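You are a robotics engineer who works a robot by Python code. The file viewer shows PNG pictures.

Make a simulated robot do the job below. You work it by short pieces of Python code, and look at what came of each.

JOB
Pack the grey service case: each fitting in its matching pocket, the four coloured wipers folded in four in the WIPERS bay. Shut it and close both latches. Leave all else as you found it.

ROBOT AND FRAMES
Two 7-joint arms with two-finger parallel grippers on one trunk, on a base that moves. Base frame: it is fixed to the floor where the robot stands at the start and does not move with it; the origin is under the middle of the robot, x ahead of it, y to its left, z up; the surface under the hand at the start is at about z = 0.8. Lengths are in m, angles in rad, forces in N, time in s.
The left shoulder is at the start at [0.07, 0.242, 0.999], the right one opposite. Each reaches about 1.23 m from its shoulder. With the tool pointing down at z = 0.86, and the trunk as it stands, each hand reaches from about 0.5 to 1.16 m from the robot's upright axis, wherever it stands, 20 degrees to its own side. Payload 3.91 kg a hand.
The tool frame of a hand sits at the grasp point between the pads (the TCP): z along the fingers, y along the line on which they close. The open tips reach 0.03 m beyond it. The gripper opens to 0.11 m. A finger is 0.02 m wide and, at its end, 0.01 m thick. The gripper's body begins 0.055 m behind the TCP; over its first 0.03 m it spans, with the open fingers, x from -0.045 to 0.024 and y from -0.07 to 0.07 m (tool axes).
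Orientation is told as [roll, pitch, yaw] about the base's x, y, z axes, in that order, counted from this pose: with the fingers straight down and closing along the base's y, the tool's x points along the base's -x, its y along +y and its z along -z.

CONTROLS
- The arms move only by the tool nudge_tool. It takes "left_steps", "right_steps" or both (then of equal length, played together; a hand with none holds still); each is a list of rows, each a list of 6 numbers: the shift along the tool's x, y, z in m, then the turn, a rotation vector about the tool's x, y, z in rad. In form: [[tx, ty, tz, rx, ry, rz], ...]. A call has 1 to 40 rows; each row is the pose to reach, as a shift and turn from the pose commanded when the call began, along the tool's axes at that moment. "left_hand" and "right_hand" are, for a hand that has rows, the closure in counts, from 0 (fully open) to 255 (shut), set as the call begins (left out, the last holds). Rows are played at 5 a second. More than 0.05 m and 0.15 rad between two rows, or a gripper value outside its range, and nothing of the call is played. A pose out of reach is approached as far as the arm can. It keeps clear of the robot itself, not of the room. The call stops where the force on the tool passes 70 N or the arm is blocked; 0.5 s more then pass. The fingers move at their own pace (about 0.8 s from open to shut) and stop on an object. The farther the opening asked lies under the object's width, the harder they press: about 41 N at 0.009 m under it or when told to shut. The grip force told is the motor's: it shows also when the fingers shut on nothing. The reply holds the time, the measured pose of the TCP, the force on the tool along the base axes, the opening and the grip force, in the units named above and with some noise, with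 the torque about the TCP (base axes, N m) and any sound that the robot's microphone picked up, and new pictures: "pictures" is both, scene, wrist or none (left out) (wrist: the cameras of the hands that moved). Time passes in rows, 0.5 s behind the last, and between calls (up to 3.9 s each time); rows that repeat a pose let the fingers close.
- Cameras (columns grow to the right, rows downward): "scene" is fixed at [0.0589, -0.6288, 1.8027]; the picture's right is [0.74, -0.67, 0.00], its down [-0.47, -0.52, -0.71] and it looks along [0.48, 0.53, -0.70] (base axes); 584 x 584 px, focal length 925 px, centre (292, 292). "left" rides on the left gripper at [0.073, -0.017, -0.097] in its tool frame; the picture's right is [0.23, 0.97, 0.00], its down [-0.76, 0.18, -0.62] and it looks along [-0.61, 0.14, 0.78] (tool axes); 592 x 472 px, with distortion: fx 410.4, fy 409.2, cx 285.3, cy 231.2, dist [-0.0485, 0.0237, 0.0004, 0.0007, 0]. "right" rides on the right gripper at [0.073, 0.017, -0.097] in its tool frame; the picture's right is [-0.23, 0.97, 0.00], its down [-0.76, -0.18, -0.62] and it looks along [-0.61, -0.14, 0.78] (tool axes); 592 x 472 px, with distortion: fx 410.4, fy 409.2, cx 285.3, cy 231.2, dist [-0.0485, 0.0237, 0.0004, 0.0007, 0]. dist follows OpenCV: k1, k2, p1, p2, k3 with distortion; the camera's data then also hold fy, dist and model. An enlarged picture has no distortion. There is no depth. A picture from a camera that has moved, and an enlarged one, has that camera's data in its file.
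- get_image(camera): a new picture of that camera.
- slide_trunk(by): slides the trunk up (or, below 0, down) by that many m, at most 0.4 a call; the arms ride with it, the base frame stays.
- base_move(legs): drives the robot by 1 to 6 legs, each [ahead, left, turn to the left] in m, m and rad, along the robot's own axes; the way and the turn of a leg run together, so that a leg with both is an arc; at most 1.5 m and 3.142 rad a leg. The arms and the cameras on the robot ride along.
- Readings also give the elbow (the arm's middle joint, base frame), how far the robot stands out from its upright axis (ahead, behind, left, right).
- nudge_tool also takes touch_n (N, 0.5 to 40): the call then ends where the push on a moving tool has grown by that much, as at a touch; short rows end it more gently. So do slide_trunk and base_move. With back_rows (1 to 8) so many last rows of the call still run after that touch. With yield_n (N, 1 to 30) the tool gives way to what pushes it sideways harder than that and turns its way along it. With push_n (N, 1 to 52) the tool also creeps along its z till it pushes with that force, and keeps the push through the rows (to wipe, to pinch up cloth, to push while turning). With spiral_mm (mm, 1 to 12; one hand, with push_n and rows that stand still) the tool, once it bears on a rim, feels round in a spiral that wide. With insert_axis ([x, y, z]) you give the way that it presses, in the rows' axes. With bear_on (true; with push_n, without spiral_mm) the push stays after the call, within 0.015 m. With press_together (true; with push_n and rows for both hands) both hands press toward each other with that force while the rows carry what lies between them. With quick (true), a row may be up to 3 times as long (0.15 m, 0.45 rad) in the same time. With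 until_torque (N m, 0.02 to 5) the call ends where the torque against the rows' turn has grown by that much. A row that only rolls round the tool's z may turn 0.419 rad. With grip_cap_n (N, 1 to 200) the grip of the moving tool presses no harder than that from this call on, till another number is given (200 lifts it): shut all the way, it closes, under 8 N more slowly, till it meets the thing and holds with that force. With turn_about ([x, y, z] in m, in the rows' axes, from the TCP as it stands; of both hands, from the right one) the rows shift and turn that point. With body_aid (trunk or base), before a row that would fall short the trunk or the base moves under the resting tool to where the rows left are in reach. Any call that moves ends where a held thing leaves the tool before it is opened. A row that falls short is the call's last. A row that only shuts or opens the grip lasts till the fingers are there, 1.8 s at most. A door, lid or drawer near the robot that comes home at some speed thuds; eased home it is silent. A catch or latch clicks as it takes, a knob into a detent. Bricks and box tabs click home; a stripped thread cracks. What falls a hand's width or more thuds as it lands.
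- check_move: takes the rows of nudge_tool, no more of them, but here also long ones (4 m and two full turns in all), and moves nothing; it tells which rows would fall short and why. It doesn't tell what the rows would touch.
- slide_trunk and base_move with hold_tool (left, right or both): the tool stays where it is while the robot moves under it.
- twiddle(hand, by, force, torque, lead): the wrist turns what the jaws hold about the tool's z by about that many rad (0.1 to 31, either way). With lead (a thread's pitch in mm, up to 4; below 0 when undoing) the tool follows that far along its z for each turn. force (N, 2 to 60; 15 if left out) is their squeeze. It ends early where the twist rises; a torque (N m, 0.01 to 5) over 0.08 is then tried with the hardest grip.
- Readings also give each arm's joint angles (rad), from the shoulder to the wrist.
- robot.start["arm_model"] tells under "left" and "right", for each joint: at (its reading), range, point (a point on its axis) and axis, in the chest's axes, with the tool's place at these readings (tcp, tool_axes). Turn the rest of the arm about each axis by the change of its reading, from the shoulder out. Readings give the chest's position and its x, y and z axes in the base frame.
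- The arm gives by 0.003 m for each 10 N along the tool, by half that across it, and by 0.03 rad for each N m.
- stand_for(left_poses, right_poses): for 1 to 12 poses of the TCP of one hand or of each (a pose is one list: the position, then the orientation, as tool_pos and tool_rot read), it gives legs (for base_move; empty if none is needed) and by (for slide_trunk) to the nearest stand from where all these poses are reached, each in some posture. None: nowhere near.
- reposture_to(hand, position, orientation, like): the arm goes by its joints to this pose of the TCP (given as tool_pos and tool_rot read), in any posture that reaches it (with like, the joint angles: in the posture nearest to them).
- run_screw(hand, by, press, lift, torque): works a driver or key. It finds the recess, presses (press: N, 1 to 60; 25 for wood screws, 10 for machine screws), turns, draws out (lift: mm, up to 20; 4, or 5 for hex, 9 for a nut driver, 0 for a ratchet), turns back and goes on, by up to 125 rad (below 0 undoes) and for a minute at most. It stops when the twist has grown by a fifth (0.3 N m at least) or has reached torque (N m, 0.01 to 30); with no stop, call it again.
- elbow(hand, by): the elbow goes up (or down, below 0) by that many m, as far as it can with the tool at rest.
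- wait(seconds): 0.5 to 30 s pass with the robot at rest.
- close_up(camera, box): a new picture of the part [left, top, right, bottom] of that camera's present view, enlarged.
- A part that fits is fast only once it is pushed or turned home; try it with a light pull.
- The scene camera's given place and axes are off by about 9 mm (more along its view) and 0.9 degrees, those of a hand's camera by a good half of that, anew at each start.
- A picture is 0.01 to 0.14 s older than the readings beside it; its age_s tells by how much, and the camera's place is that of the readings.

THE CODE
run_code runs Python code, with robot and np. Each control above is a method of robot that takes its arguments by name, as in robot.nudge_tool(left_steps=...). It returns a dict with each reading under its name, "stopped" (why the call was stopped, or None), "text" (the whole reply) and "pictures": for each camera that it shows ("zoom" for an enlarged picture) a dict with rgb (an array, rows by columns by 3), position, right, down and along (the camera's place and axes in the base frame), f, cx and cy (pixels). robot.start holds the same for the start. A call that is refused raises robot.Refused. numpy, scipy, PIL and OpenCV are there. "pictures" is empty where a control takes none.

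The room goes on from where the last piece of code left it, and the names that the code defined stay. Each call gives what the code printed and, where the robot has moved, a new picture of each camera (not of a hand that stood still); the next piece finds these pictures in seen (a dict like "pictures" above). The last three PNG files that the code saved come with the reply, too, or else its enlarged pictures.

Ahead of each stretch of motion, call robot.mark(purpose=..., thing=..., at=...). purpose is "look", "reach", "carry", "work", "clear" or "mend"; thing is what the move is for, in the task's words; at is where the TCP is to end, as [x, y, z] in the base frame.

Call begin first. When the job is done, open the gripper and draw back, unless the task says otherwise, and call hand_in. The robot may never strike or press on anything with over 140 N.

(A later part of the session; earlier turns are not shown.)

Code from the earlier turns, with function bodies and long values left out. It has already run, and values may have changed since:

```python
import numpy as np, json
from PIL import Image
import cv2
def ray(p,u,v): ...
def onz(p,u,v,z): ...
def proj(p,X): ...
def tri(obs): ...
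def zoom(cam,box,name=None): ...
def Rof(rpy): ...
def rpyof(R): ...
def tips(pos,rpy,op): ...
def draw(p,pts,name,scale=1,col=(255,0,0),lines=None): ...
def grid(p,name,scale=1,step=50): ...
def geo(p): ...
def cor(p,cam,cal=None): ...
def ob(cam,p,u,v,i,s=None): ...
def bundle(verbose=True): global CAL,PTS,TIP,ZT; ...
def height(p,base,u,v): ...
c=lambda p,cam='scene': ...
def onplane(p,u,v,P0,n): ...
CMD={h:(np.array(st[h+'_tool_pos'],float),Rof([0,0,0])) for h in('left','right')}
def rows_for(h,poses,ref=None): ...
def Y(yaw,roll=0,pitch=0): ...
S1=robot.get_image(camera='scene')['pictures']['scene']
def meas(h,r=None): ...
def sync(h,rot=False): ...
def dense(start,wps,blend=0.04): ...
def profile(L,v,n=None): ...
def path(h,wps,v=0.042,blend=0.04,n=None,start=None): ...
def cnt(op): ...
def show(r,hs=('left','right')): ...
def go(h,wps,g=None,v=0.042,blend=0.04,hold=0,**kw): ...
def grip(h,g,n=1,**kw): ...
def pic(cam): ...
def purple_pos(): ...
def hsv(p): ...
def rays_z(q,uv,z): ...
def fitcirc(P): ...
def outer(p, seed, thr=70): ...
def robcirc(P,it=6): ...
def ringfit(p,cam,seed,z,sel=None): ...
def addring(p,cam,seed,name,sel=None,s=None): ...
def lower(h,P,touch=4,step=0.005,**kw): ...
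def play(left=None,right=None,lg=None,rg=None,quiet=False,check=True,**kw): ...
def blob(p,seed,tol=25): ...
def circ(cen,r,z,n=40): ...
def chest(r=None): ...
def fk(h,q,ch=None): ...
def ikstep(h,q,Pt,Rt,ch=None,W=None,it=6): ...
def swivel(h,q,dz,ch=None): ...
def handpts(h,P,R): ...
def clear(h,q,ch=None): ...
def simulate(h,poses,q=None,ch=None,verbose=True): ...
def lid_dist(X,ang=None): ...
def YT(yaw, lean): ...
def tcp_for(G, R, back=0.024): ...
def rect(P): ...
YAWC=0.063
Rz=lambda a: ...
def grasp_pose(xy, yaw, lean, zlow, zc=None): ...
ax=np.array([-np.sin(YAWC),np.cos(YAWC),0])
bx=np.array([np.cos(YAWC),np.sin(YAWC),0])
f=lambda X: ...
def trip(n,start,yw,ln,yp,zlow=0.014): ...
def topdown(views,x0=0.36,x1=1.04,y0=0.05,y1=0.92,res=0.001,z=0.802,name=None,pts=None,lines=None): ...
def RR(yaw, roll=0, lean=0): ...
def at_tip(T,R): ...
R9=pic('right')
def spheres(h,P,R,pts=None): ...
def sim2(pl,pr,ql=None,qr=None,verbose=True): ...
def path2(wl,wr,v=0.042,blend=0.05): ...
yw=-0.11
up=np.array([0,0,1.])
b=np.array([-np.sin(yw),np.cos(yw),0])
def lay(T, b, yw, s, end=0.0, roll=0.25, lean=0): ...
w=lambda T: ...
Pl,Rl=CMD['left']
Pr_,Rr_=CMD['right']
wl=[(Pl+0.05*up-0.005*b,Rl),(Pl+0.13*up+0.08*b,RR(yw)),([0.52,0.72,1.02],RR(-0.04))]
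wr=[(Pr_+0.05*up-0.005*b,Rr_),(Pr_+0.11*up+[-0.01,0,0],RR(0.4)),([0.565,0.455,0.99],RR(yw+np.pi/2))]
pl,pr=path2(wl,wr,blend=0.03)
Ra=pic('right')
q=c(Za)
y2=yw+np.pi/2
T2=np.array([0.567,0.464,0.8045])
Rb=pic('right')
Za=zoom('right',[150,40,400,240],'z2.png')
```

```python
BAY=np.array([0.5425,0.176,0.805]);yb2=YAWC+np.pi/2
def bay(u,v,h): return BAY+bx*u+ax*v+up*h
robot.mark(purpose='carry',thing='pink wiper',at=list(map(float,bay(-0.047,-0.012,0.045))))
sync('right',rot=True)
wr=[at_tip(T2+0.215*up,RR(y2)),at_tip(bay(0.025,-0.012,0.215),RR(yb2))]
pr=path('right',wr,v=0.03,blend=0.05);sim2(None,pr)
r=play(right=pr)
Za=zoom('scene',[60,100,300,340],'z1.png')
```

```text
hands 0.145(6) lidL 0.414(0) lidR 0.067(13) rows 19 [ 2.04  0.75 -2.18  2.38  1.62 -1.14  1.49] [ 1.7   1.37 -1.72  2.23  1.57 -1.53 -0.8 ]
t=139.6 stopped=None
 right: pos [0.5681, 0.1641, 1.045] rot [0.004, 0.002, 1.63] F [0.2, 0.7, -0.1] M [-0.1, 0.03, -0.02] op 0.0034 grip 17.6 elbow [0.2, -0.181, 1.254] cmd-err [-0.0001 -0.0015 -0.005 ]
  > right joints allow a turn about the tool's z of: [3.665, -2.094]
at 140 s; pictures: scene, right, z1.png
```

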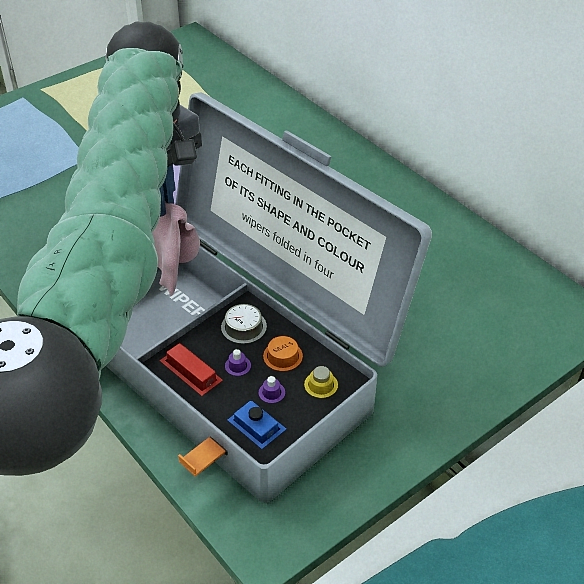

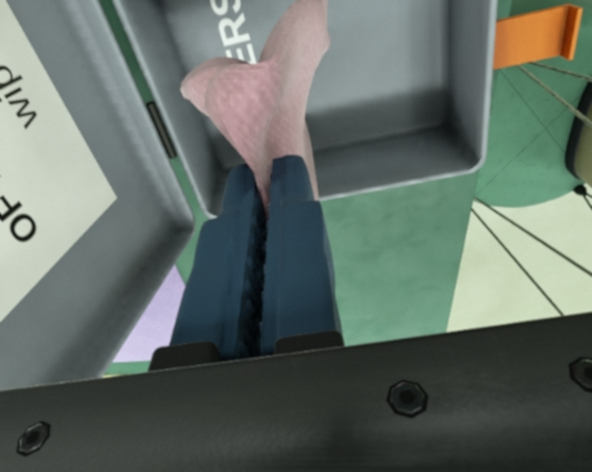

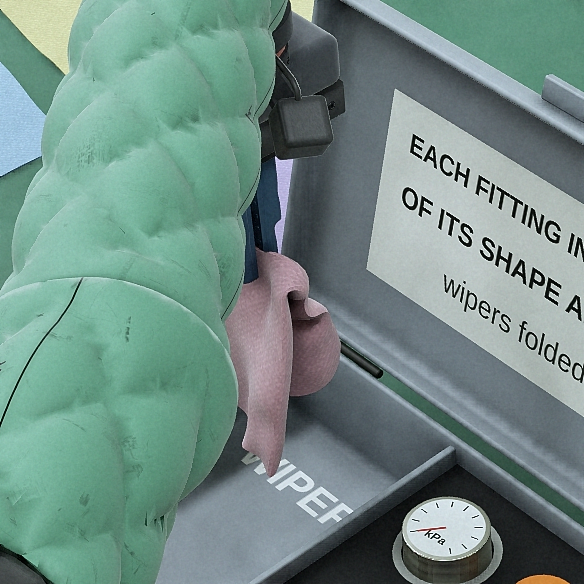

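```python
Za=zoom('scene',[125,190,235,300],'z1.png');Zb=zoom('right',[150,0,400,220],'z2.png');Zc=zoom('left',[0,0,300,240],'z3.png')
Ra=pic('right')
print(tri([(c(Za),243,545),(c(Ra,'right'),310,0)]))
```

```text
(array([0.5437, 0.1284, 0.9052]), [0.001910078285982963, 0.0019100782859830707])
at 140 s; pictures: z1.png, z2.png, z3.png
```

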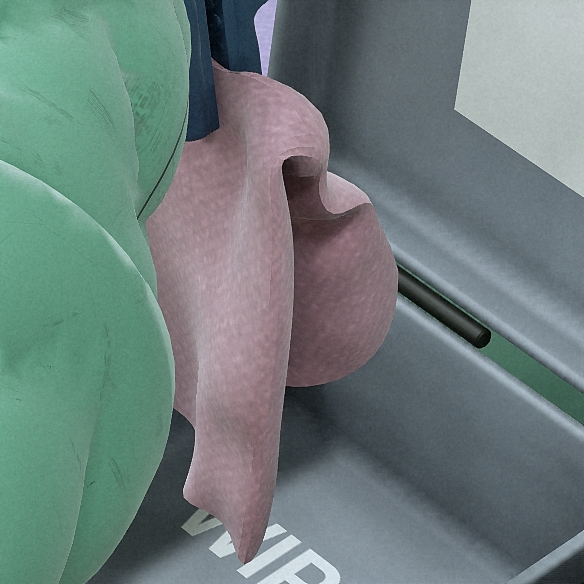

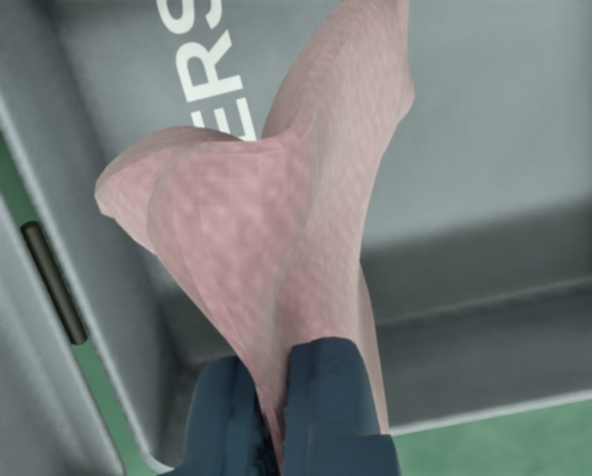

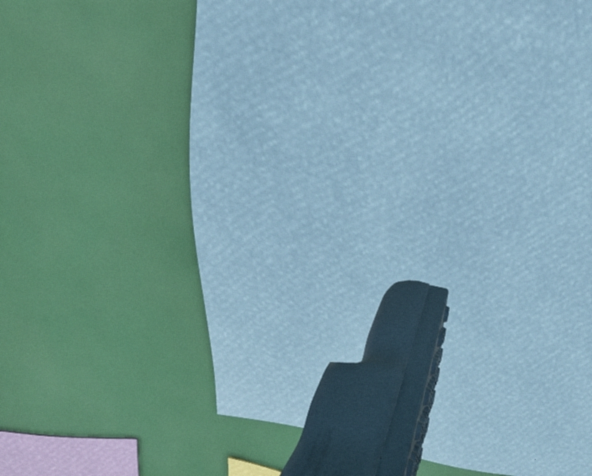

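```python
sync('right',rot=True)
wr=[at_tip(bay(u,-0.010,h),RR(yb2,ro)) for u,h,ro in[(0.06,0.15,0),(0.058,0.11,0),(0.012,0.08,0.04),(-0.028,0.044,0.1),(-0.048,0.014,0.15)]]
pr=path('right',wr,v=0.02,blend=0.02);sim2(None,pr)
r=play(right=pr)
Za=zoom('scene',[50,190,230,370],'z1.png')
```

```text
hands 0.443(4) lidL 0.414(0) lidR 0.017(5) rows 15 [ 2.04  0.75 -2.19  2.38  1.61 -1.13  1.48] [ 1.35  1.46 -1.86  2.33  1.06 -1.14 -0.66]
t=143.1 stopped=None
 right: pos [0.4912, 0.164, 0.8502] rot [-0.152, -0.005, 1.634] F [1.0, -0.2, 3.2] M [-0.11, 0.06, -0.01] op 0.0034 grip 17.9 elbow [0.149, -0.19, 1.219] cmd-err [0.0004 0.0013 0.0015]
  > right joints allow a turn about the tool's z of: [3.665, -2.269]
at 143 s; pictures: scene, right, z1.png
```

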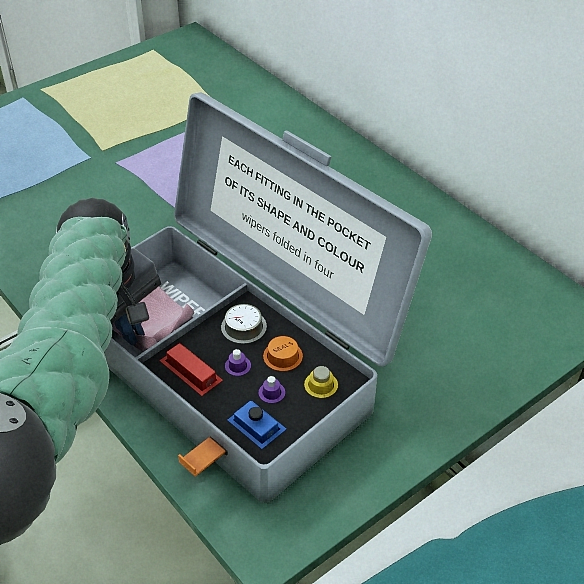

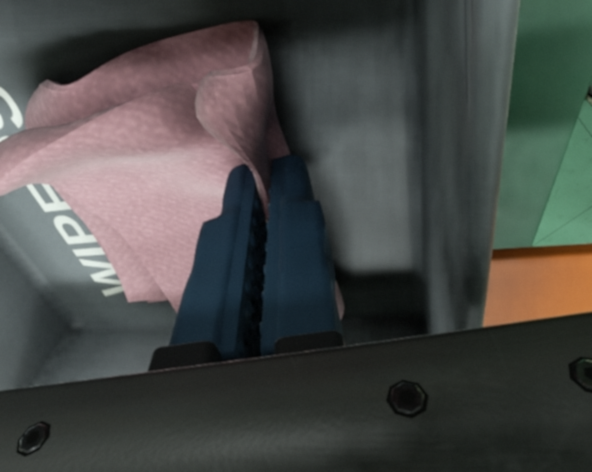

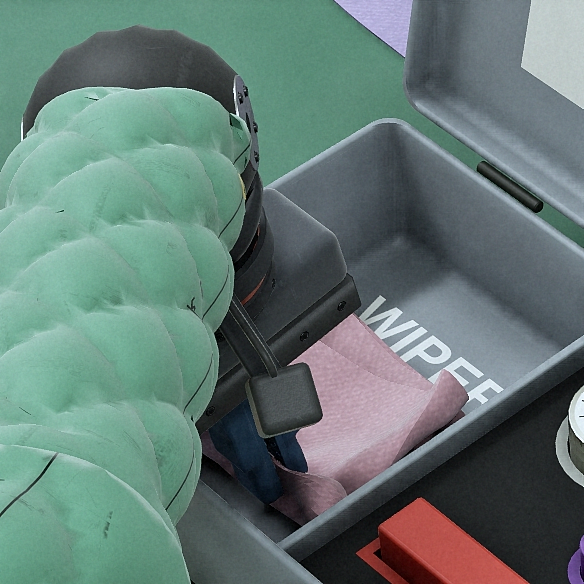

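```python
robot.mark(purpose='clear',thing='pink wiper',at=[0.53,0.14,1.0])
r=grip('right',cnt(0.028),quiet=True)
P,R_=CMD['right']
r=go('right',[(P+[0,0,0.06],RR(yb2,0.08)),([0.525,0.135,1.0],RR(yb2))],v=0.035)
Za=zoom('scene',[70,220,230,380],'z1.png');Ra=pic('right')
_=topdown([(Ra,'right')],x0=0.40,x1=0.70,y0=0.03,y1=0.33,res=0.0005,z=0.815,name='z2.png')
```

```text
t=145.7 stopped=None
 right: pos [0.5256, 0.1354, 1.0002] rot [0.002, -0.007, 1.637] F [0.0, 0.1, 0.0] M [-0.02, 0.0, 0.0] op 0.0284 grip 0.1 elbow [0.143, -0.192, 1.242] cmd-err [0.0006 0.0004 0.0002]
  > right joints allow a turn about the tool's z of: [3.84, -2.094]
at 146 s; pictures: scene, right, z1.png, z2.png
```

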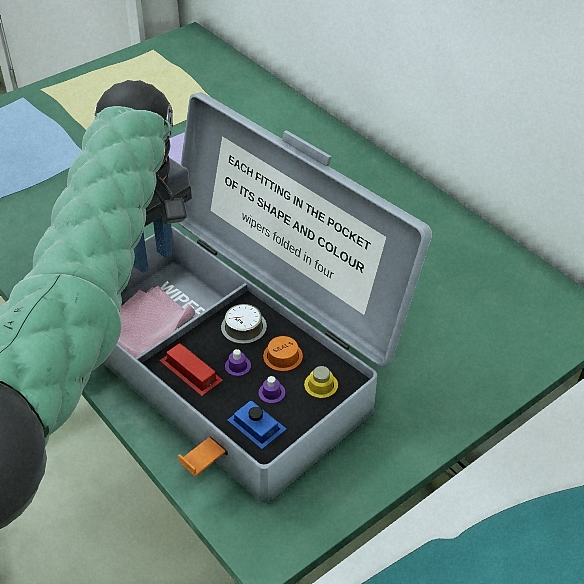

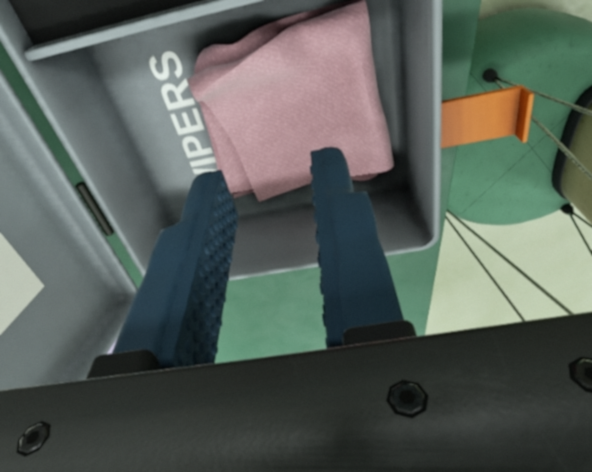

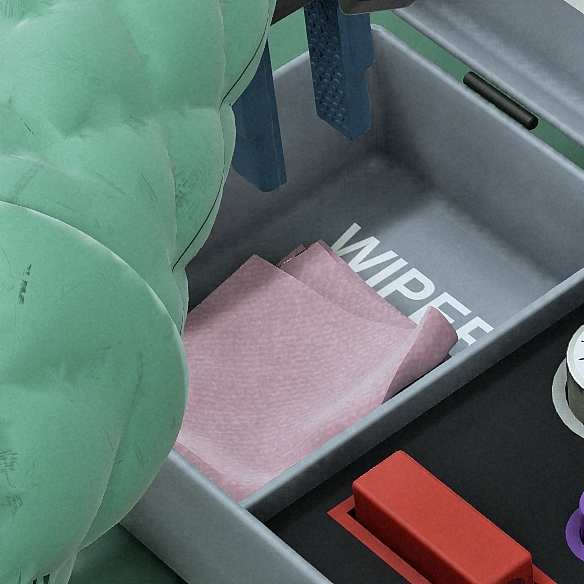

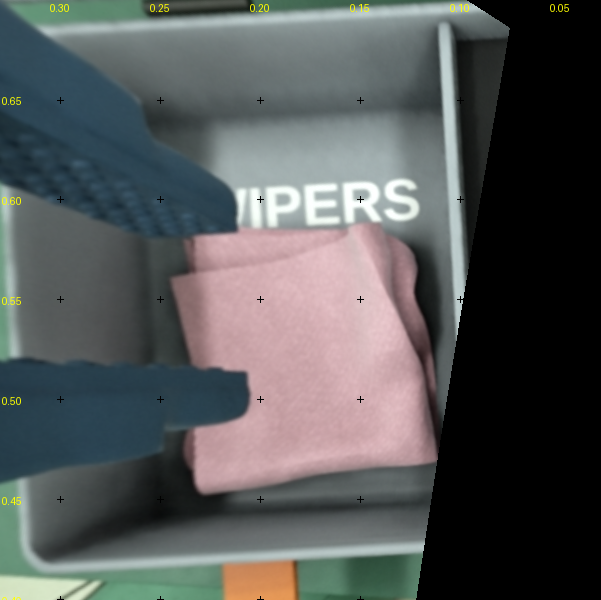

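```python
Za=zoom('scene',[115,275,205,365],'z1.png');Zb=zoom('right',[170,0,420,210],'z2.png')
print(tri([(c(Za),425,185),(c(Zb,'right'),25,205)]),tri([(c(Za),122,97),(c(Zb,'right'),212,455)]))
```

```text
(array([0.5708, 0.1327, 0.8688]), [0.011533140828421327, 0.011533140828421145]) (array([0.5631, 0.2602, 0.7975]), [0.004686111867844042, 0.004686111867843948])
at 146 s; pictures: z1.png, z2.png
```

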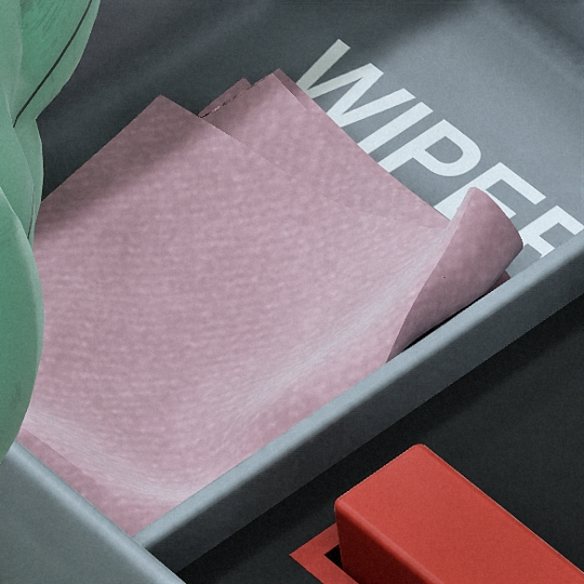

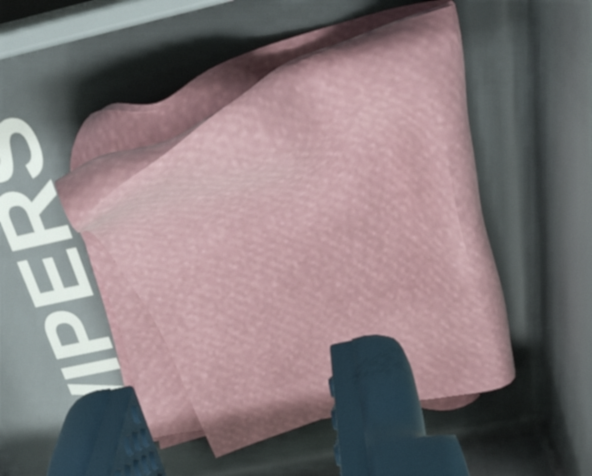

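```python
Ppink=Ra
def axes(yw): return np.array([np.cos(yw),np.sin(yw),0]),np.array([-np.sin(yw),np.cos(yw),0])
yw=-0.044;a,b=axes(yw);Tn=np.array([0.482,0.722,0.8025]);Tf=np.array([0.679,0.7133,0.8025])
sync('left',rot=True);sync('right',rot=True)
wl=[at_tip(Tf+0.12*up,RR(yw)),at_tip(Tf+0.005*up,RR(yw))]
wr=[([0.505,0.40,0.99],RR(0.8)),at_tip(Tn+0.09*up-0.02*b,RR(yw)),at_tip(Tn+0.005*up,RR(yw))]
pr=path('right',wr,blend=0.07);pl=path('left',wl,blend=0.07,n=len(pr)-4);pl+=[pl[-1]]*4;sim2(pl,pr)
robot.mark(purpose='reach',thing='blue wiper',at=[0.482,0.722,0.832])
r=play(left=pl,right=pr,lg=cnt(0.05),rg=cnt(0.05))
La=pic('left');Ra=pic('right')
_=topdown([(Ra,'right')],x0=0.40,x1=0.76,y0=0.54,y1=0.90,res=0.0006,name='z1.png',pts=[Tn,Tf])
```

```text
hands 0.049(15) lidL 0.378(9) lidR 0.083(17) rows 18 [ 1.75  0.6  -2.26  1.93  1.5  -0.97  1.27] [ 1.21  0.27 -1.7   2.05  1.16 -1.54  1.85]
t=150.3 stopped=None
 left: pos [0.6787, 0.7139, 0.838] rot [0.0, -0.005, -0.047] F [0.0, 0.3, -0.4] M [-0.03, 0.0, 0.02] op 0.0503 grip 0.1 elbow [0.534, 1.118, 1.296] cmd-err [-0.0003  0.0006  0.0005]
 right: pos [0.482, 0.7217, 0.8362] rot [0.0, 0.002, -0.044] F [0.4, 0.5, 0.2] M [-0.07, 0.06, -0.01] op 0.0504 grip 0.1 elbow [0.571, 0.231, 1.076] cmd-err [ 0.     -0.0003 -0.0013]
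  > left joints allow a turn about the tool's z of: [4.189, -1.745]
  > right joints allow a turn about the tool's z of: [1.396, -5.061]
at 150 s; pictures: scene, right, left, z1.png
```

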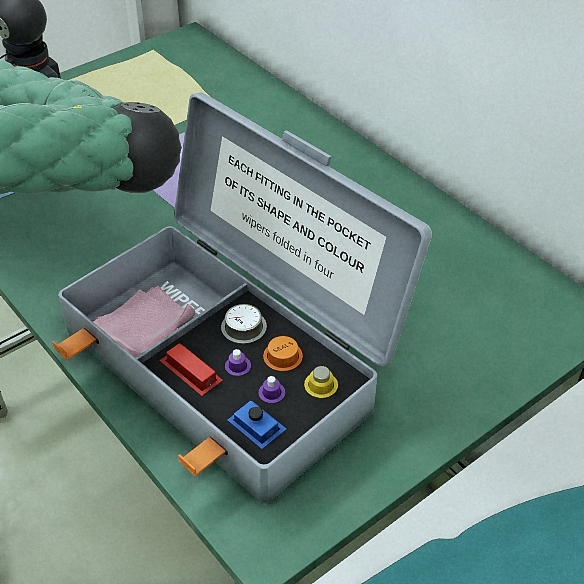

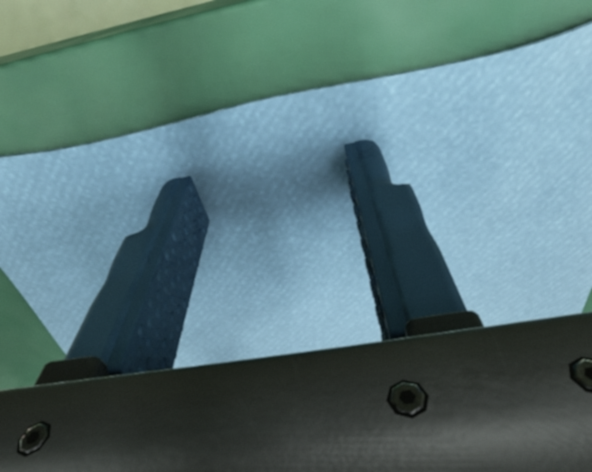

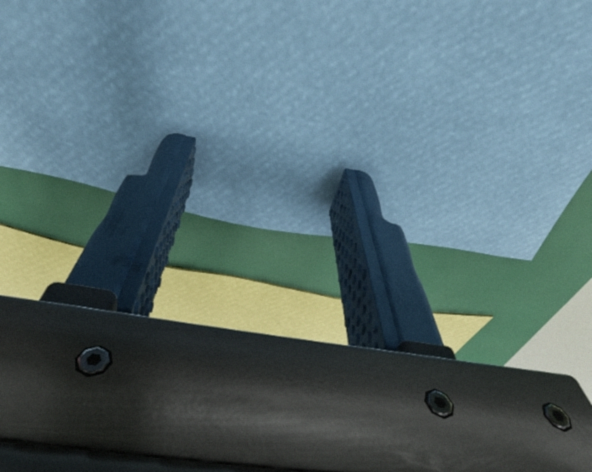

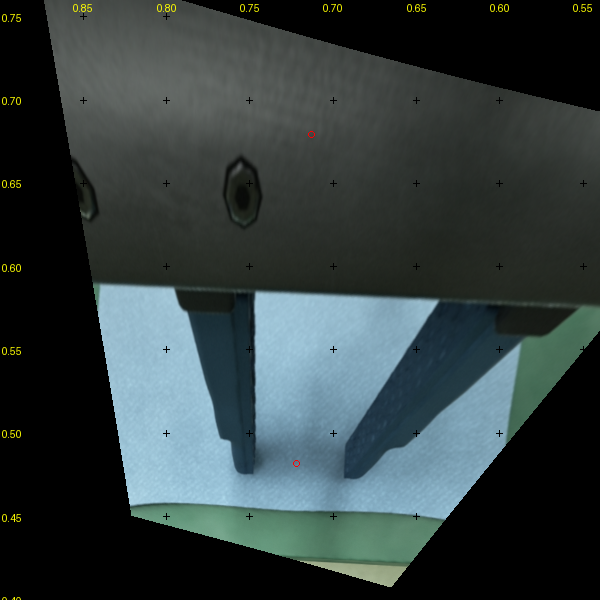

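```python
def pinch(hs,push,thing,at):
    for h in hs: sync(h)
    r=play(**{h:[CMD[h]]*5 for h in hs},push_n=push,bear_on=True,quiet=True)
    print('press',[r[h+'_ft_force'] for h in hs],[r[h+'_tool_pos'] for h in hs])
    robot.mark(purpose='work',thing=thing,at=list(map(float,at)))
    r=play(**{h:[CMD[h]]*5 for h in hs},**{h[0]+'g':255 for h in hs},push_n=push)
    for h in hs: CMD[h]=(meas(h)[0]-[0,0,0.0003*push],CMD[h][1])
    return r
r=pinch(['left','right'],8,'blue wiper (pinch its middle line)',Tn+0.03*up)
Za=zoom('right',[100,0,450,280],'z1.png');Zb=zoom('left',[100,0,450,280],'z2.png')
assert min(r['left_opening'],r['right_opening'])>0.0015
robot.mark(purpose='work',thing='blue wiper (first fold)',at=list(map(float,Tn-0.155*b+0.035*up)))
w=lambda T,s:[at_tip(T+0.075*up-0.003*b+s*0.002*a,RR(yw)),at_tip(T+0.128*up-0.02*b+s*0.002*a,RR(yw))]
pl,pr=path2(w(Tf,1),w(Tn,-1),v=0.025);sim2(pl,pr)
r=play(left=pl,right=pr)
```

```text
press [[-0.5, -0.4, 8.3], [-0.3, -0.5, 9.7]] [[0.6793, 0.7136, 0.8314], [0.4821, 0.7214, 0.8316]]
t=157.6 stopped=None
 left: pos [0.6797, 0.7135, 0.8314] rot [-0.002, -0.007, -0.045] F [0.9, 1.1, 8.5] M [-0.01, 0.01, 0.02] op 0.0029 grip 4.2 elbow [0.534, 1.118, 1.289] cmd-err [0. 0. 0.]
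 right: pos [0.4819, 0.7215, 0.8317] rot [0.0, -0.005, -0.04] F [-0.4, 0.3, 5.9] M [-0.07, 0.07, 0.0] op 0.0027 grip 8.6 elbow [0.57, 0.231, 1.073] cmd-err [0. 0. 0.]
  > left_mean force: [0.89, 0.94, 8.02]
  > right_mean force: [-0.03, 0.48, 8.01]
  > left joints allow a turn about the tool's z of: [4.189, -1.745]
  > right joints allow a turn about the tool's z of: [1.396, -5.061]
hands 0.050(0) lidL 0.357(7) lidR 0.079(2) rows 8 [ 1.85  0.64 -2.11  2.    1.63 -1.15  1.26] [ 1.36  0.31 -1.6   2.18  1.35 -1.61  1.9 ]
t=159.7 stopped=None
 left: pos [0.6792, 0.6934, 0.9597] rot [0.002, 0.004, -0.047] F [-1.8, 0.2, -0.2] M [0.0, 0.08, 0.01] op 0.0022 grip 41.2 elbow [0.519, 1.124, 1.358] cmd-err [-0.0009  0.0002 -0.0008]
 right: pos [0.4792, 0.7026, 0.9605] rot [-0.002, -0.009, -0.04] F [2.2, 0.3, 0.0] M [-0.06, -0.01, 0.0] op 0.0025 grip 8.7 elbow [0.585, 0.215, 1.14] cmd-err [0.0001 0.0005 0.    ]
  > left joints allow a turn about the tool's z of: [4.189, -1.745]
  > right joints allow a turn about the tool's z of: [1.222, -4.887]
at 160 s; pictures: scene, right, left, z1.png, z2.png
```

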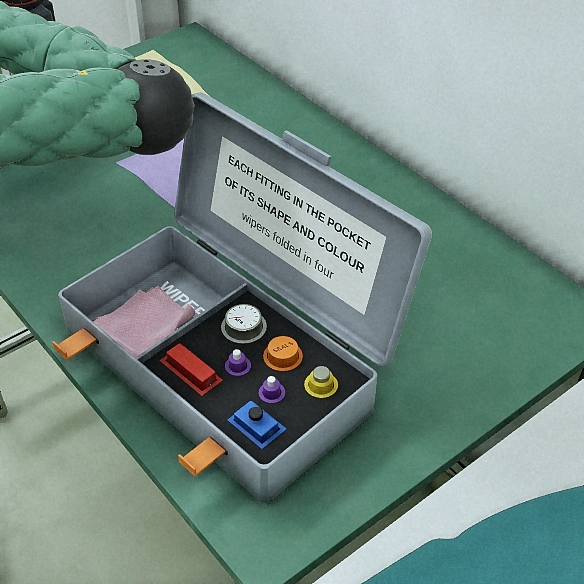

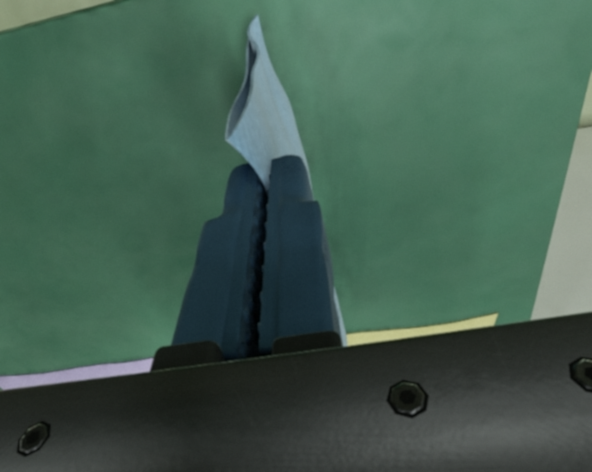

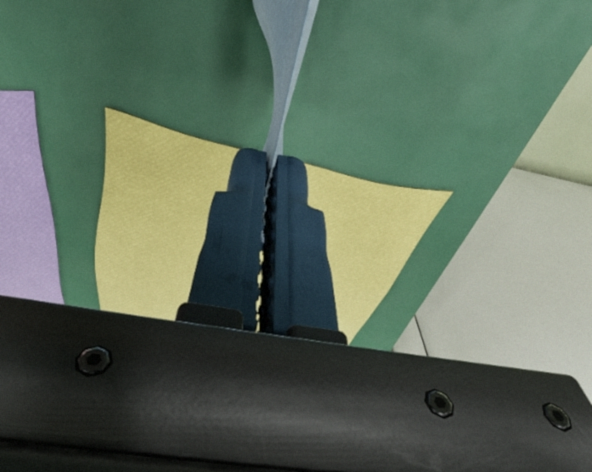

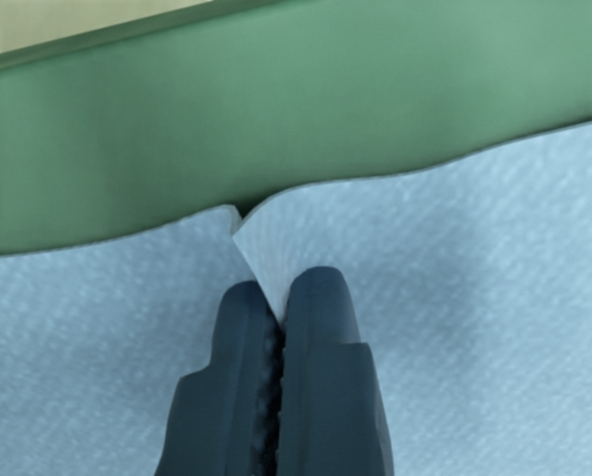

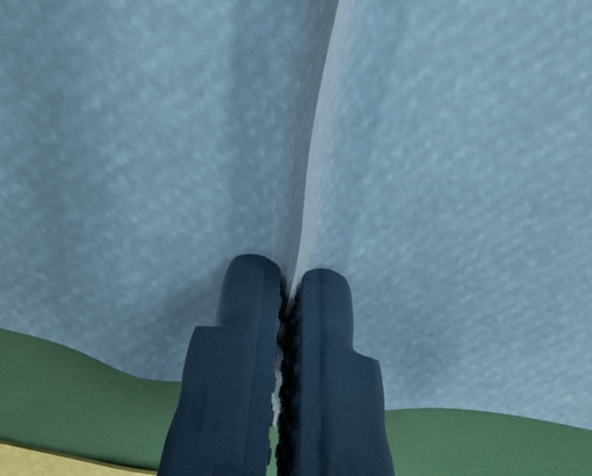

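```python
def lay(T,b,yw,s,end,roll=0.45,lean=0,da=np.zeros(3)):
    f=lambda o,h,r,k:at_tip(T+(end-s*o)*b+h*up+k*da,RR(yw,s*r,lean))
    return [f(0.12,0.107,roll*.1,1),f(0.068,0.078,roll*.4,1),f(0.025,0.04,roll*.8,0.7),f(0,0.011,roll,0.3)]
pl,pr=path2(lay(Tf,b,yw,-1,-0.165,da=0.002*a),lay(Tn,b,yw,-1,-0.165,da=-0.002*a),v=0.024,blend=0.025);sim2(pl,pr)
r=play(left=pl,right=pr)
Image.fromarray(np.hstack([pic('right')['rgb'],pic('left')['rgb']])).save('z1.png')
robot.mark(purpose='clear',thing='blue wiper',at=[0.57,0.59,0.99])
r=play(left=[CMD['left']],right=[CMD['right']],lg=cnt(0.024),rg=cnt(0.024),quiet=True)
```

```text
hands 0.050(10) lidL 0.132(10) lidR 0.084(0) rows 11 [ 1.71  0.11 -2.21  1.71  1.61 -1.39  1.51] [ 1.09  0.83 -1.63  2.34  1.04 -1.05  1.57]
t=163.9 stopped=None
 left: pos [0.6709, 0.5363, 0.8389] rot [0.452, -0.003, -0.047] F [0.1, 0.3, -0.4] M [-0.04, 0.01, 0.02] op 0.0022 grip 41.3 elbow [0.615, 0.861, 1.308] cmd-err [-0.0009  0.0009 -0.0016]
 right: pos [0.4741, 0.544, 0.8403] rot [0.45, -0.005, -0.04] F [0.5, 0.6, 0.1] M [-0.1, 0.1, -0.04] op 0.0025 grip 8.6 elbow [0.414, -0.032, 1.067] cmd-err [ 0.0005 -0.0001 -0.0002]
  > left joints allow a turn about the tool's z of: [4.363, -1.571]
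  > right joints allow a turn about the tool's z of: [1.571, -5.411]
at 165 s; pictures: scene, right, left, z1.png
```

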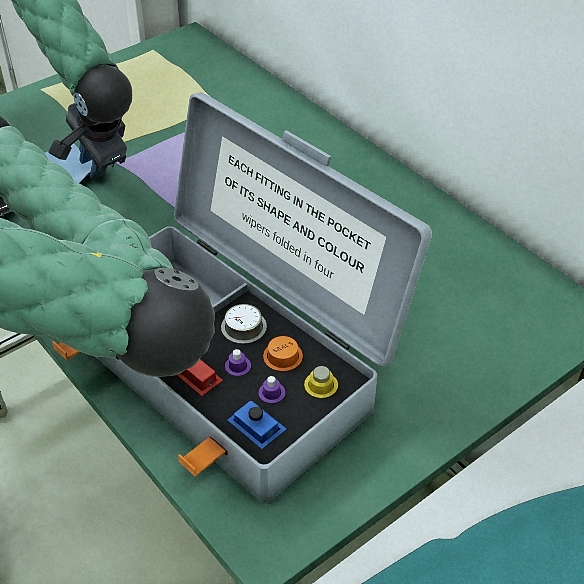

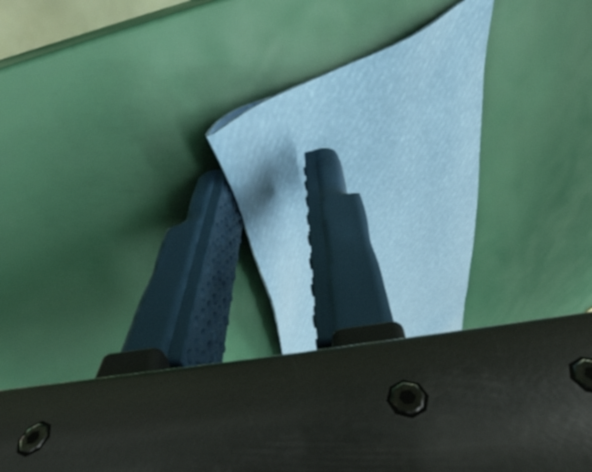

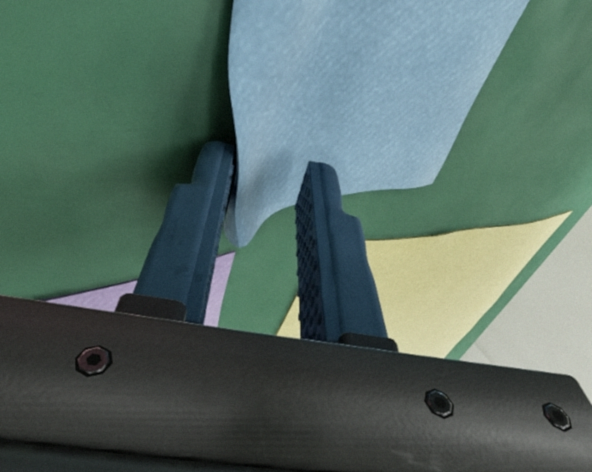

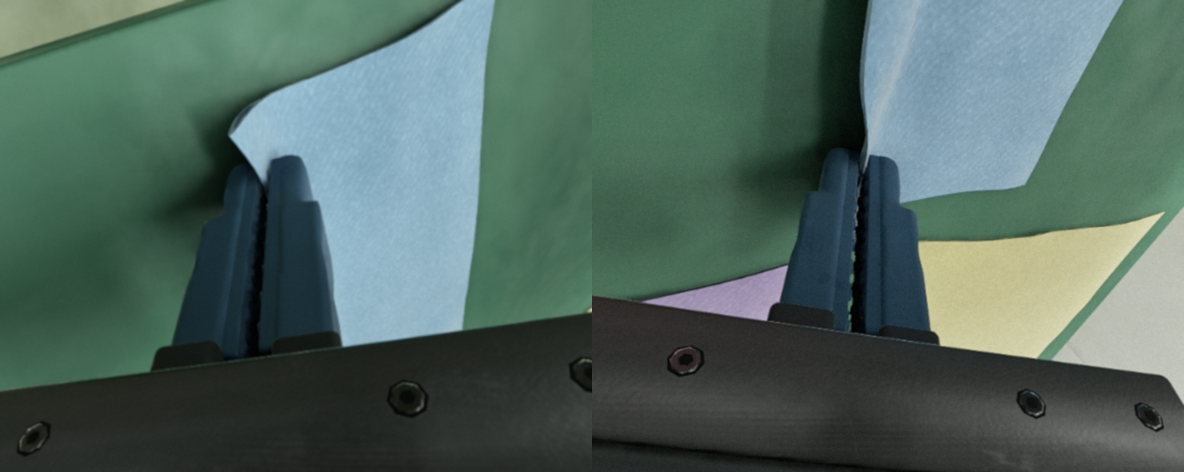

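```python
Pl,Rl=CMD['left'];Pr_,Rr_=CMD['right']
wl=[(Pl+0.012*up-0.025*b,Rl),(Pl+0.09*up-0.03*b+0.01*a,RR(yw,-0.3)),([0.90,0.69,0.98],RR(-0.095))]
wr=[(Pr_+0.012*up-0.025*b,Rr_),(Pr_+0.09*up-0.03*b+0.01*a,RR(0.2,-0.25)),([0.575,0.555,0.99],RR(yw+np.pi/2))]
pl,pr=path2(wl,wr,blend=0.025);sim2(pl,pr)
r=play(left=pl,right=pr)
La=pic('left');Ra=pic('right')
_=topdown([(Ra,'right')],x0=0.38,x1=0.76,y0=0.42,y1=0.80,res=0.0005,z=0.805,name='z1.png')
Za=zoom('scene',[0,90,140,230],'z2.png')
```

```text
hands 0.037(3) lidL 0.111(1) lidR 0.142(14) rows 16 [ 1.74  0.48 -1.99  1.43  1.78 -1.26  0.8 ] [ 1.53  0.61 -1.68  2.18  1.47 -1.49  0.04]
t=169.1 stopped=None
 left: pos [0.8992, 0.6895, 0.9793] rot [0.002, 0.0, -0.098] F [0.3, 0.1, -0.5] M [-0.01, 0.04, 0.01] op 0.0242 grip 0.2 elbow [0.568, 1.047, 1.325] cmd-err [-0.0008 -0.0005 -0.0007]
 right: pos [0.575, 0.556, 0.9897] rot [0.002, 0.0, 1.524] F [0.4, 0.5, 0.1] M [-0.07, 0.05, 0.01] op 0.0245 grip 0.0 elbow [0.53, 0.058, 1.23] cmd-err [ 0.      0.001  -0.0003]
  > left joints allow a turn about the tool's z of: [3.665, -2.269]
  > right joints allow a turn about the tool's z of: [2.967, -2.967]
at 169 s; pictures: scene, right, left, z1.png, z2.png
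```

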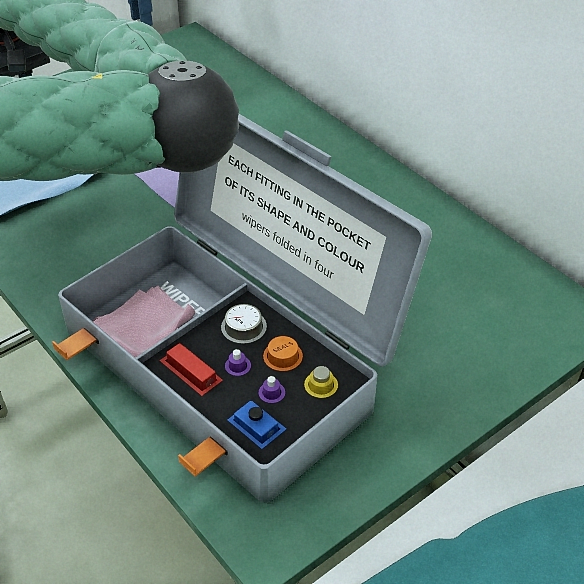

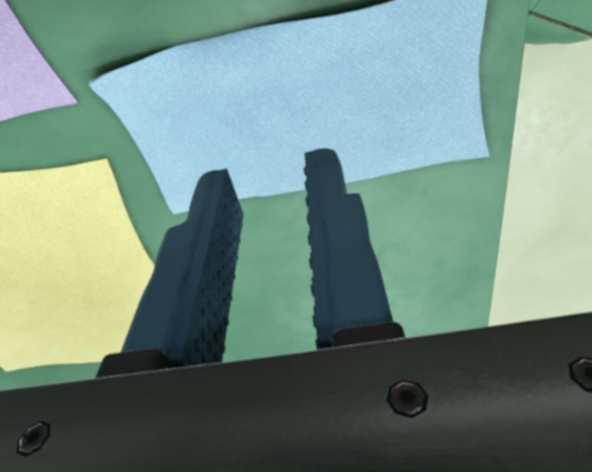

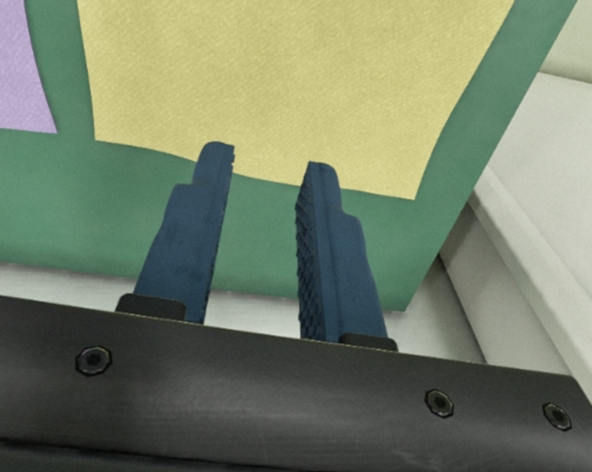

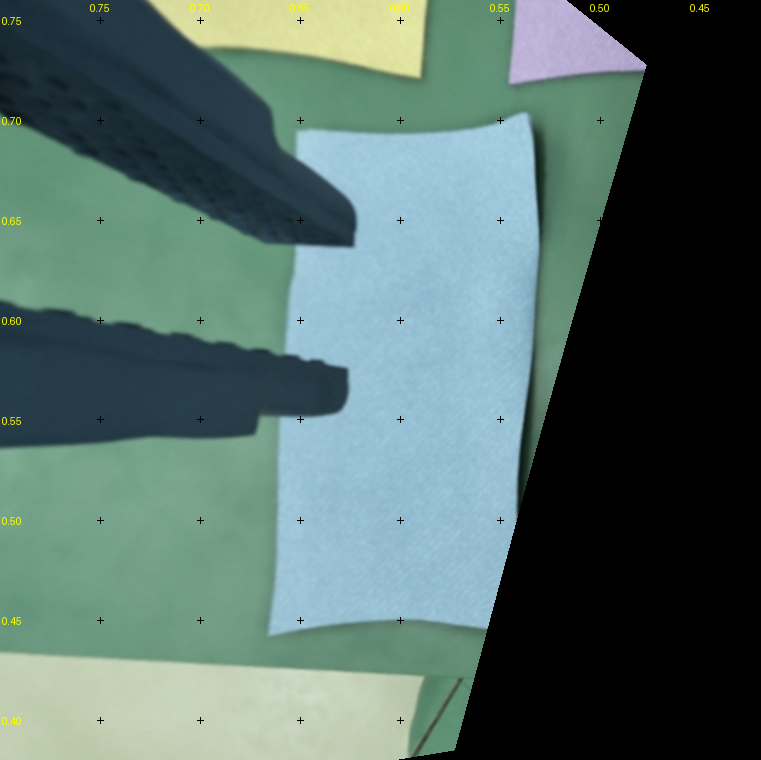

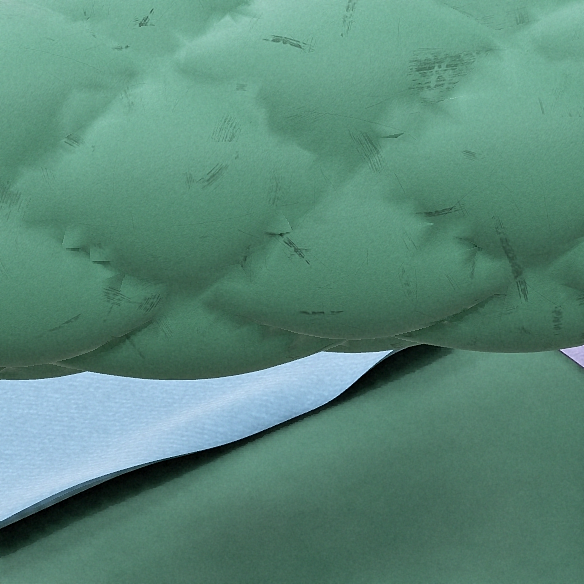

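```python
for z in(0.803,0.808,0.813):
    A,xs,ys=topdown([(S1,'scene')],x0=0.57,x1=0.63,y0=0.16,y1=0.24,res=0.0003,z=z);B,_,_=topdown([(R9,'right')],x0=0.57,x1=0.63,y0=0.16,y1=0.24,res=0.0003,z=z)
    g=lambda I:cv2.GaussianBlur(I.mean(2).astype(np.float32),(0,0),2)-cv2.GaussianBlur(I.mean(2).astype(np.float32),(0,0),15)
    print(z,cv2.phaseCorrelate(g(A),g(B),cv2.createHanningWindow(g(A).shape[::-1],cv2.CV_32F)))
sync('right',rot=True);y2=-0.055+np.pi/2;T2=np.array([0.571,0.590,0.8035])
robot.mark(purpose='reach',thing='blue wiper (middle of the strip)',at=[0.571,0.59,0.834])
r=go('right',[at_tip(T2+0.007*up,RR(y2))],g=cnt(0.07),v=0.035)
r=pinch(['right'],10,'blue wiper (pinch for the second fold)',T2+0.03*up)
```

```text
0.803 ((0.46079306584908863, -2.0624312257296538), -0.05771331361945928)
0.808 ((0.28089595931012923, -1.778874983238694), 0.4101070659150803)
0.813 ((0.27423168877848525, -60.04759973237449), -0.059530409602307814)
t=171.0 stopped=None
 right: pos [0.5715, 0.5897, 0.8401] rot [-0.003, 0.007, 1.524] F [0.4, 0.6, 0.3] M [-0.09, 0.05, 0.0] op 0.0703 grip 0.2 elbow [0.544, 0.102, 1.145] cmd-err [ 0.0005 -0.0003 -0.0004]
  > right joints allow a turn about the tool's z of: [3.316, -3.142]
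press [[-0.1, -0.9, 10.9]] [[0.5713, 0.5896, 0.8322]]
t=178.1 stopped=None
 right: pos [0.5714, 0.5901, 0.8321] rot [-0.005, 0.003, 1.52] F [-0.8, -0.5, 10.4] M [-0.07, 0.09, 0.01] op 0.0035 grip 9.6 elbow [0.542, 0.103, 1.138] cmd-err [0. 0. 0.]
  > left_mean force: [-0.05, 0.14, -0.5]
  > right_mean force: [-0.81, -0.42, 10.44]
  > right joints allow a turn about the tool's z of: [3.316, -3.142]
at 178 s; pictures: scene, right
```

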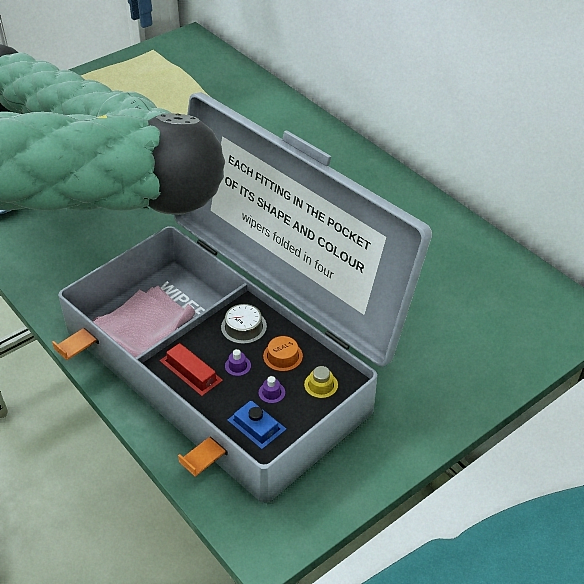

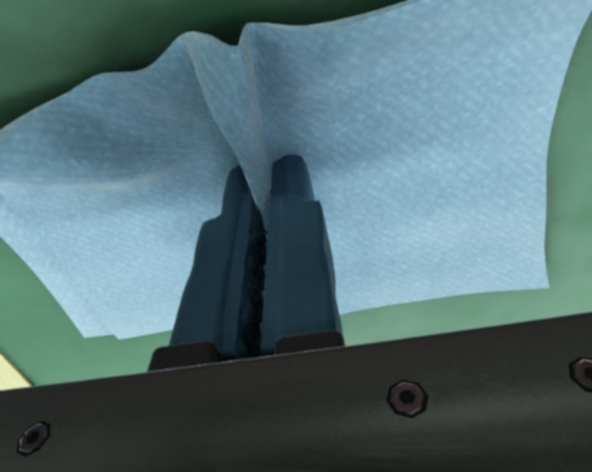

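```python
q=c(seen['right'],'right');print([onz(q,*uv,0.803) for uv in[(85,337),(120,339),(550,288)]])
Za=zoom('right',[120,10,400,240],'z2.png')
robot.mark(purpose='carry',thing='blue wiper',at=list(map(float,bay(-0.04,-0.008,0.055))))
wr=[at_tip(T2+0.21*up+[0,-0.01,0],RR(y2)),at_tip([0.575,0.46,1.02],RR(y2+0.03))]
pr=path('right',wr,v=0.028,blend=0.05);sim2(None,pr)
r=play(right=pr)
Za=zoom('scene',[0,60,240,300],'z1.png')
```

```text
[array([0.6831, 0.6474, 0.803 ]), array([0.6673, 0.653 , 0.803 ]), array([0.474 , 0.6699, 0.803 ])]
hands 0.178(6) lidL 0.391(0) lidR 0.100(0) rows 14 [ 1.74  0.48 -1.99  1.43  1.78 -1.26  0.81] [ 1.59  0.82 -1.61  2.26  1.56 -1.54 -0.12]
t=181.8 stopped=None
 right: pos [0.5741, 0.4588, 1.05] rot [-0.002, 0.003, 1.55] F [0.0, 0.7, -0.3] M [-0.11, 0.0, 0.0] op 0.0035 grip 9.3 elbow [0.462, -0.03, 1.259] cmd-err [-0.0009 -0.0012  0.    ]
  > right joints allow a turn about the tool's z of: [3.142, -2.793]
at 182 s; pictures: scene, right, z2.png, z1.png
```

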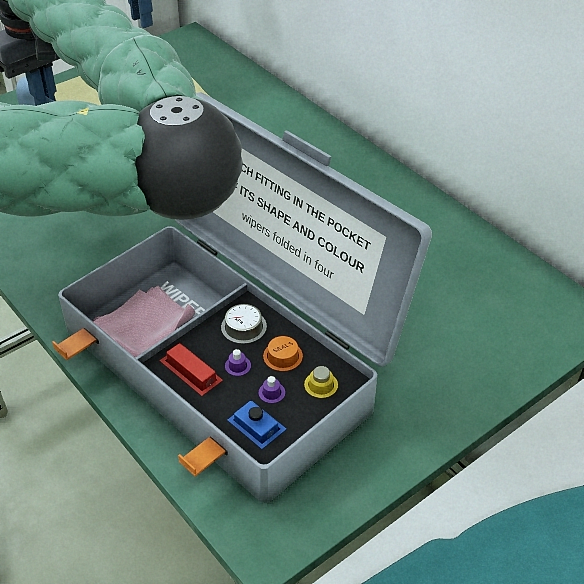

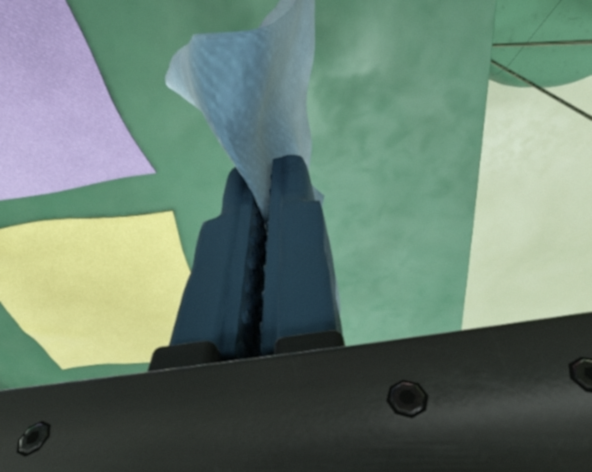

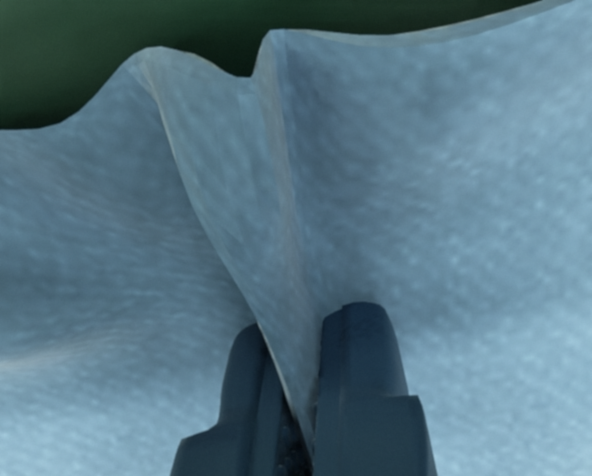

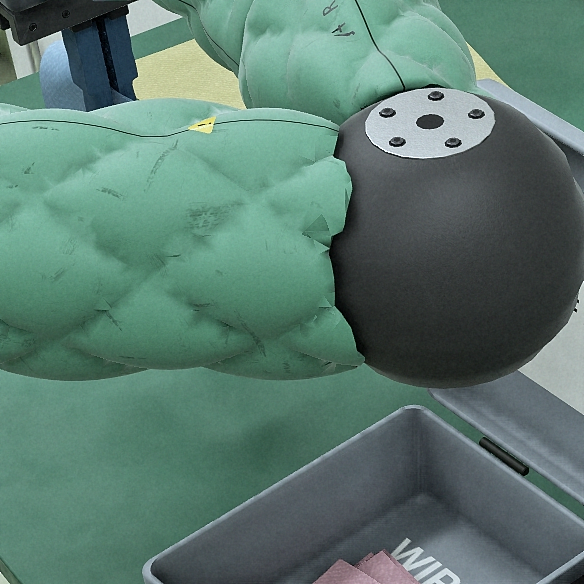

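```python
wr=[at_tip(bay(0.035,0.0,0.215),RR(yb2)),at_tip(bay(0.055,-0.005,0.175),RR(yb2))]
pr=path('right',wr,v=0.033,blend=0.04);sim2(None,pr)
r=play(right=pr)
Za=zoom('scene',[110,190,250,330],'z1.png')
```

```text
hands 0.249(0) lidL 0.391(0) lidR 0.033(11) rows 12 [ 1.74  0.48 -1.99  1.43  1.77 -1.26  0.81] [ 1.55  1.32 -1.65  2.17  1.51 -1.49 -0.79]
t=185.4 stopped=None
 right: pos [0.599, 0.1743, 1.0105] rot [-0.007, 0.002, 1.637] F [0.0, 0.2, -0.2] M [-0.04, 0.0, -0.01] op 0.0035 grip 9.2 elbow [0.231, -0.173, 1.242] cmd-err [ 0.0013 -0.0002  0.0005]
  > right joints allow a turn about the tool's z of: [3.665, -2.094]
at 186 s; pictures: scene, right, z1.png
```

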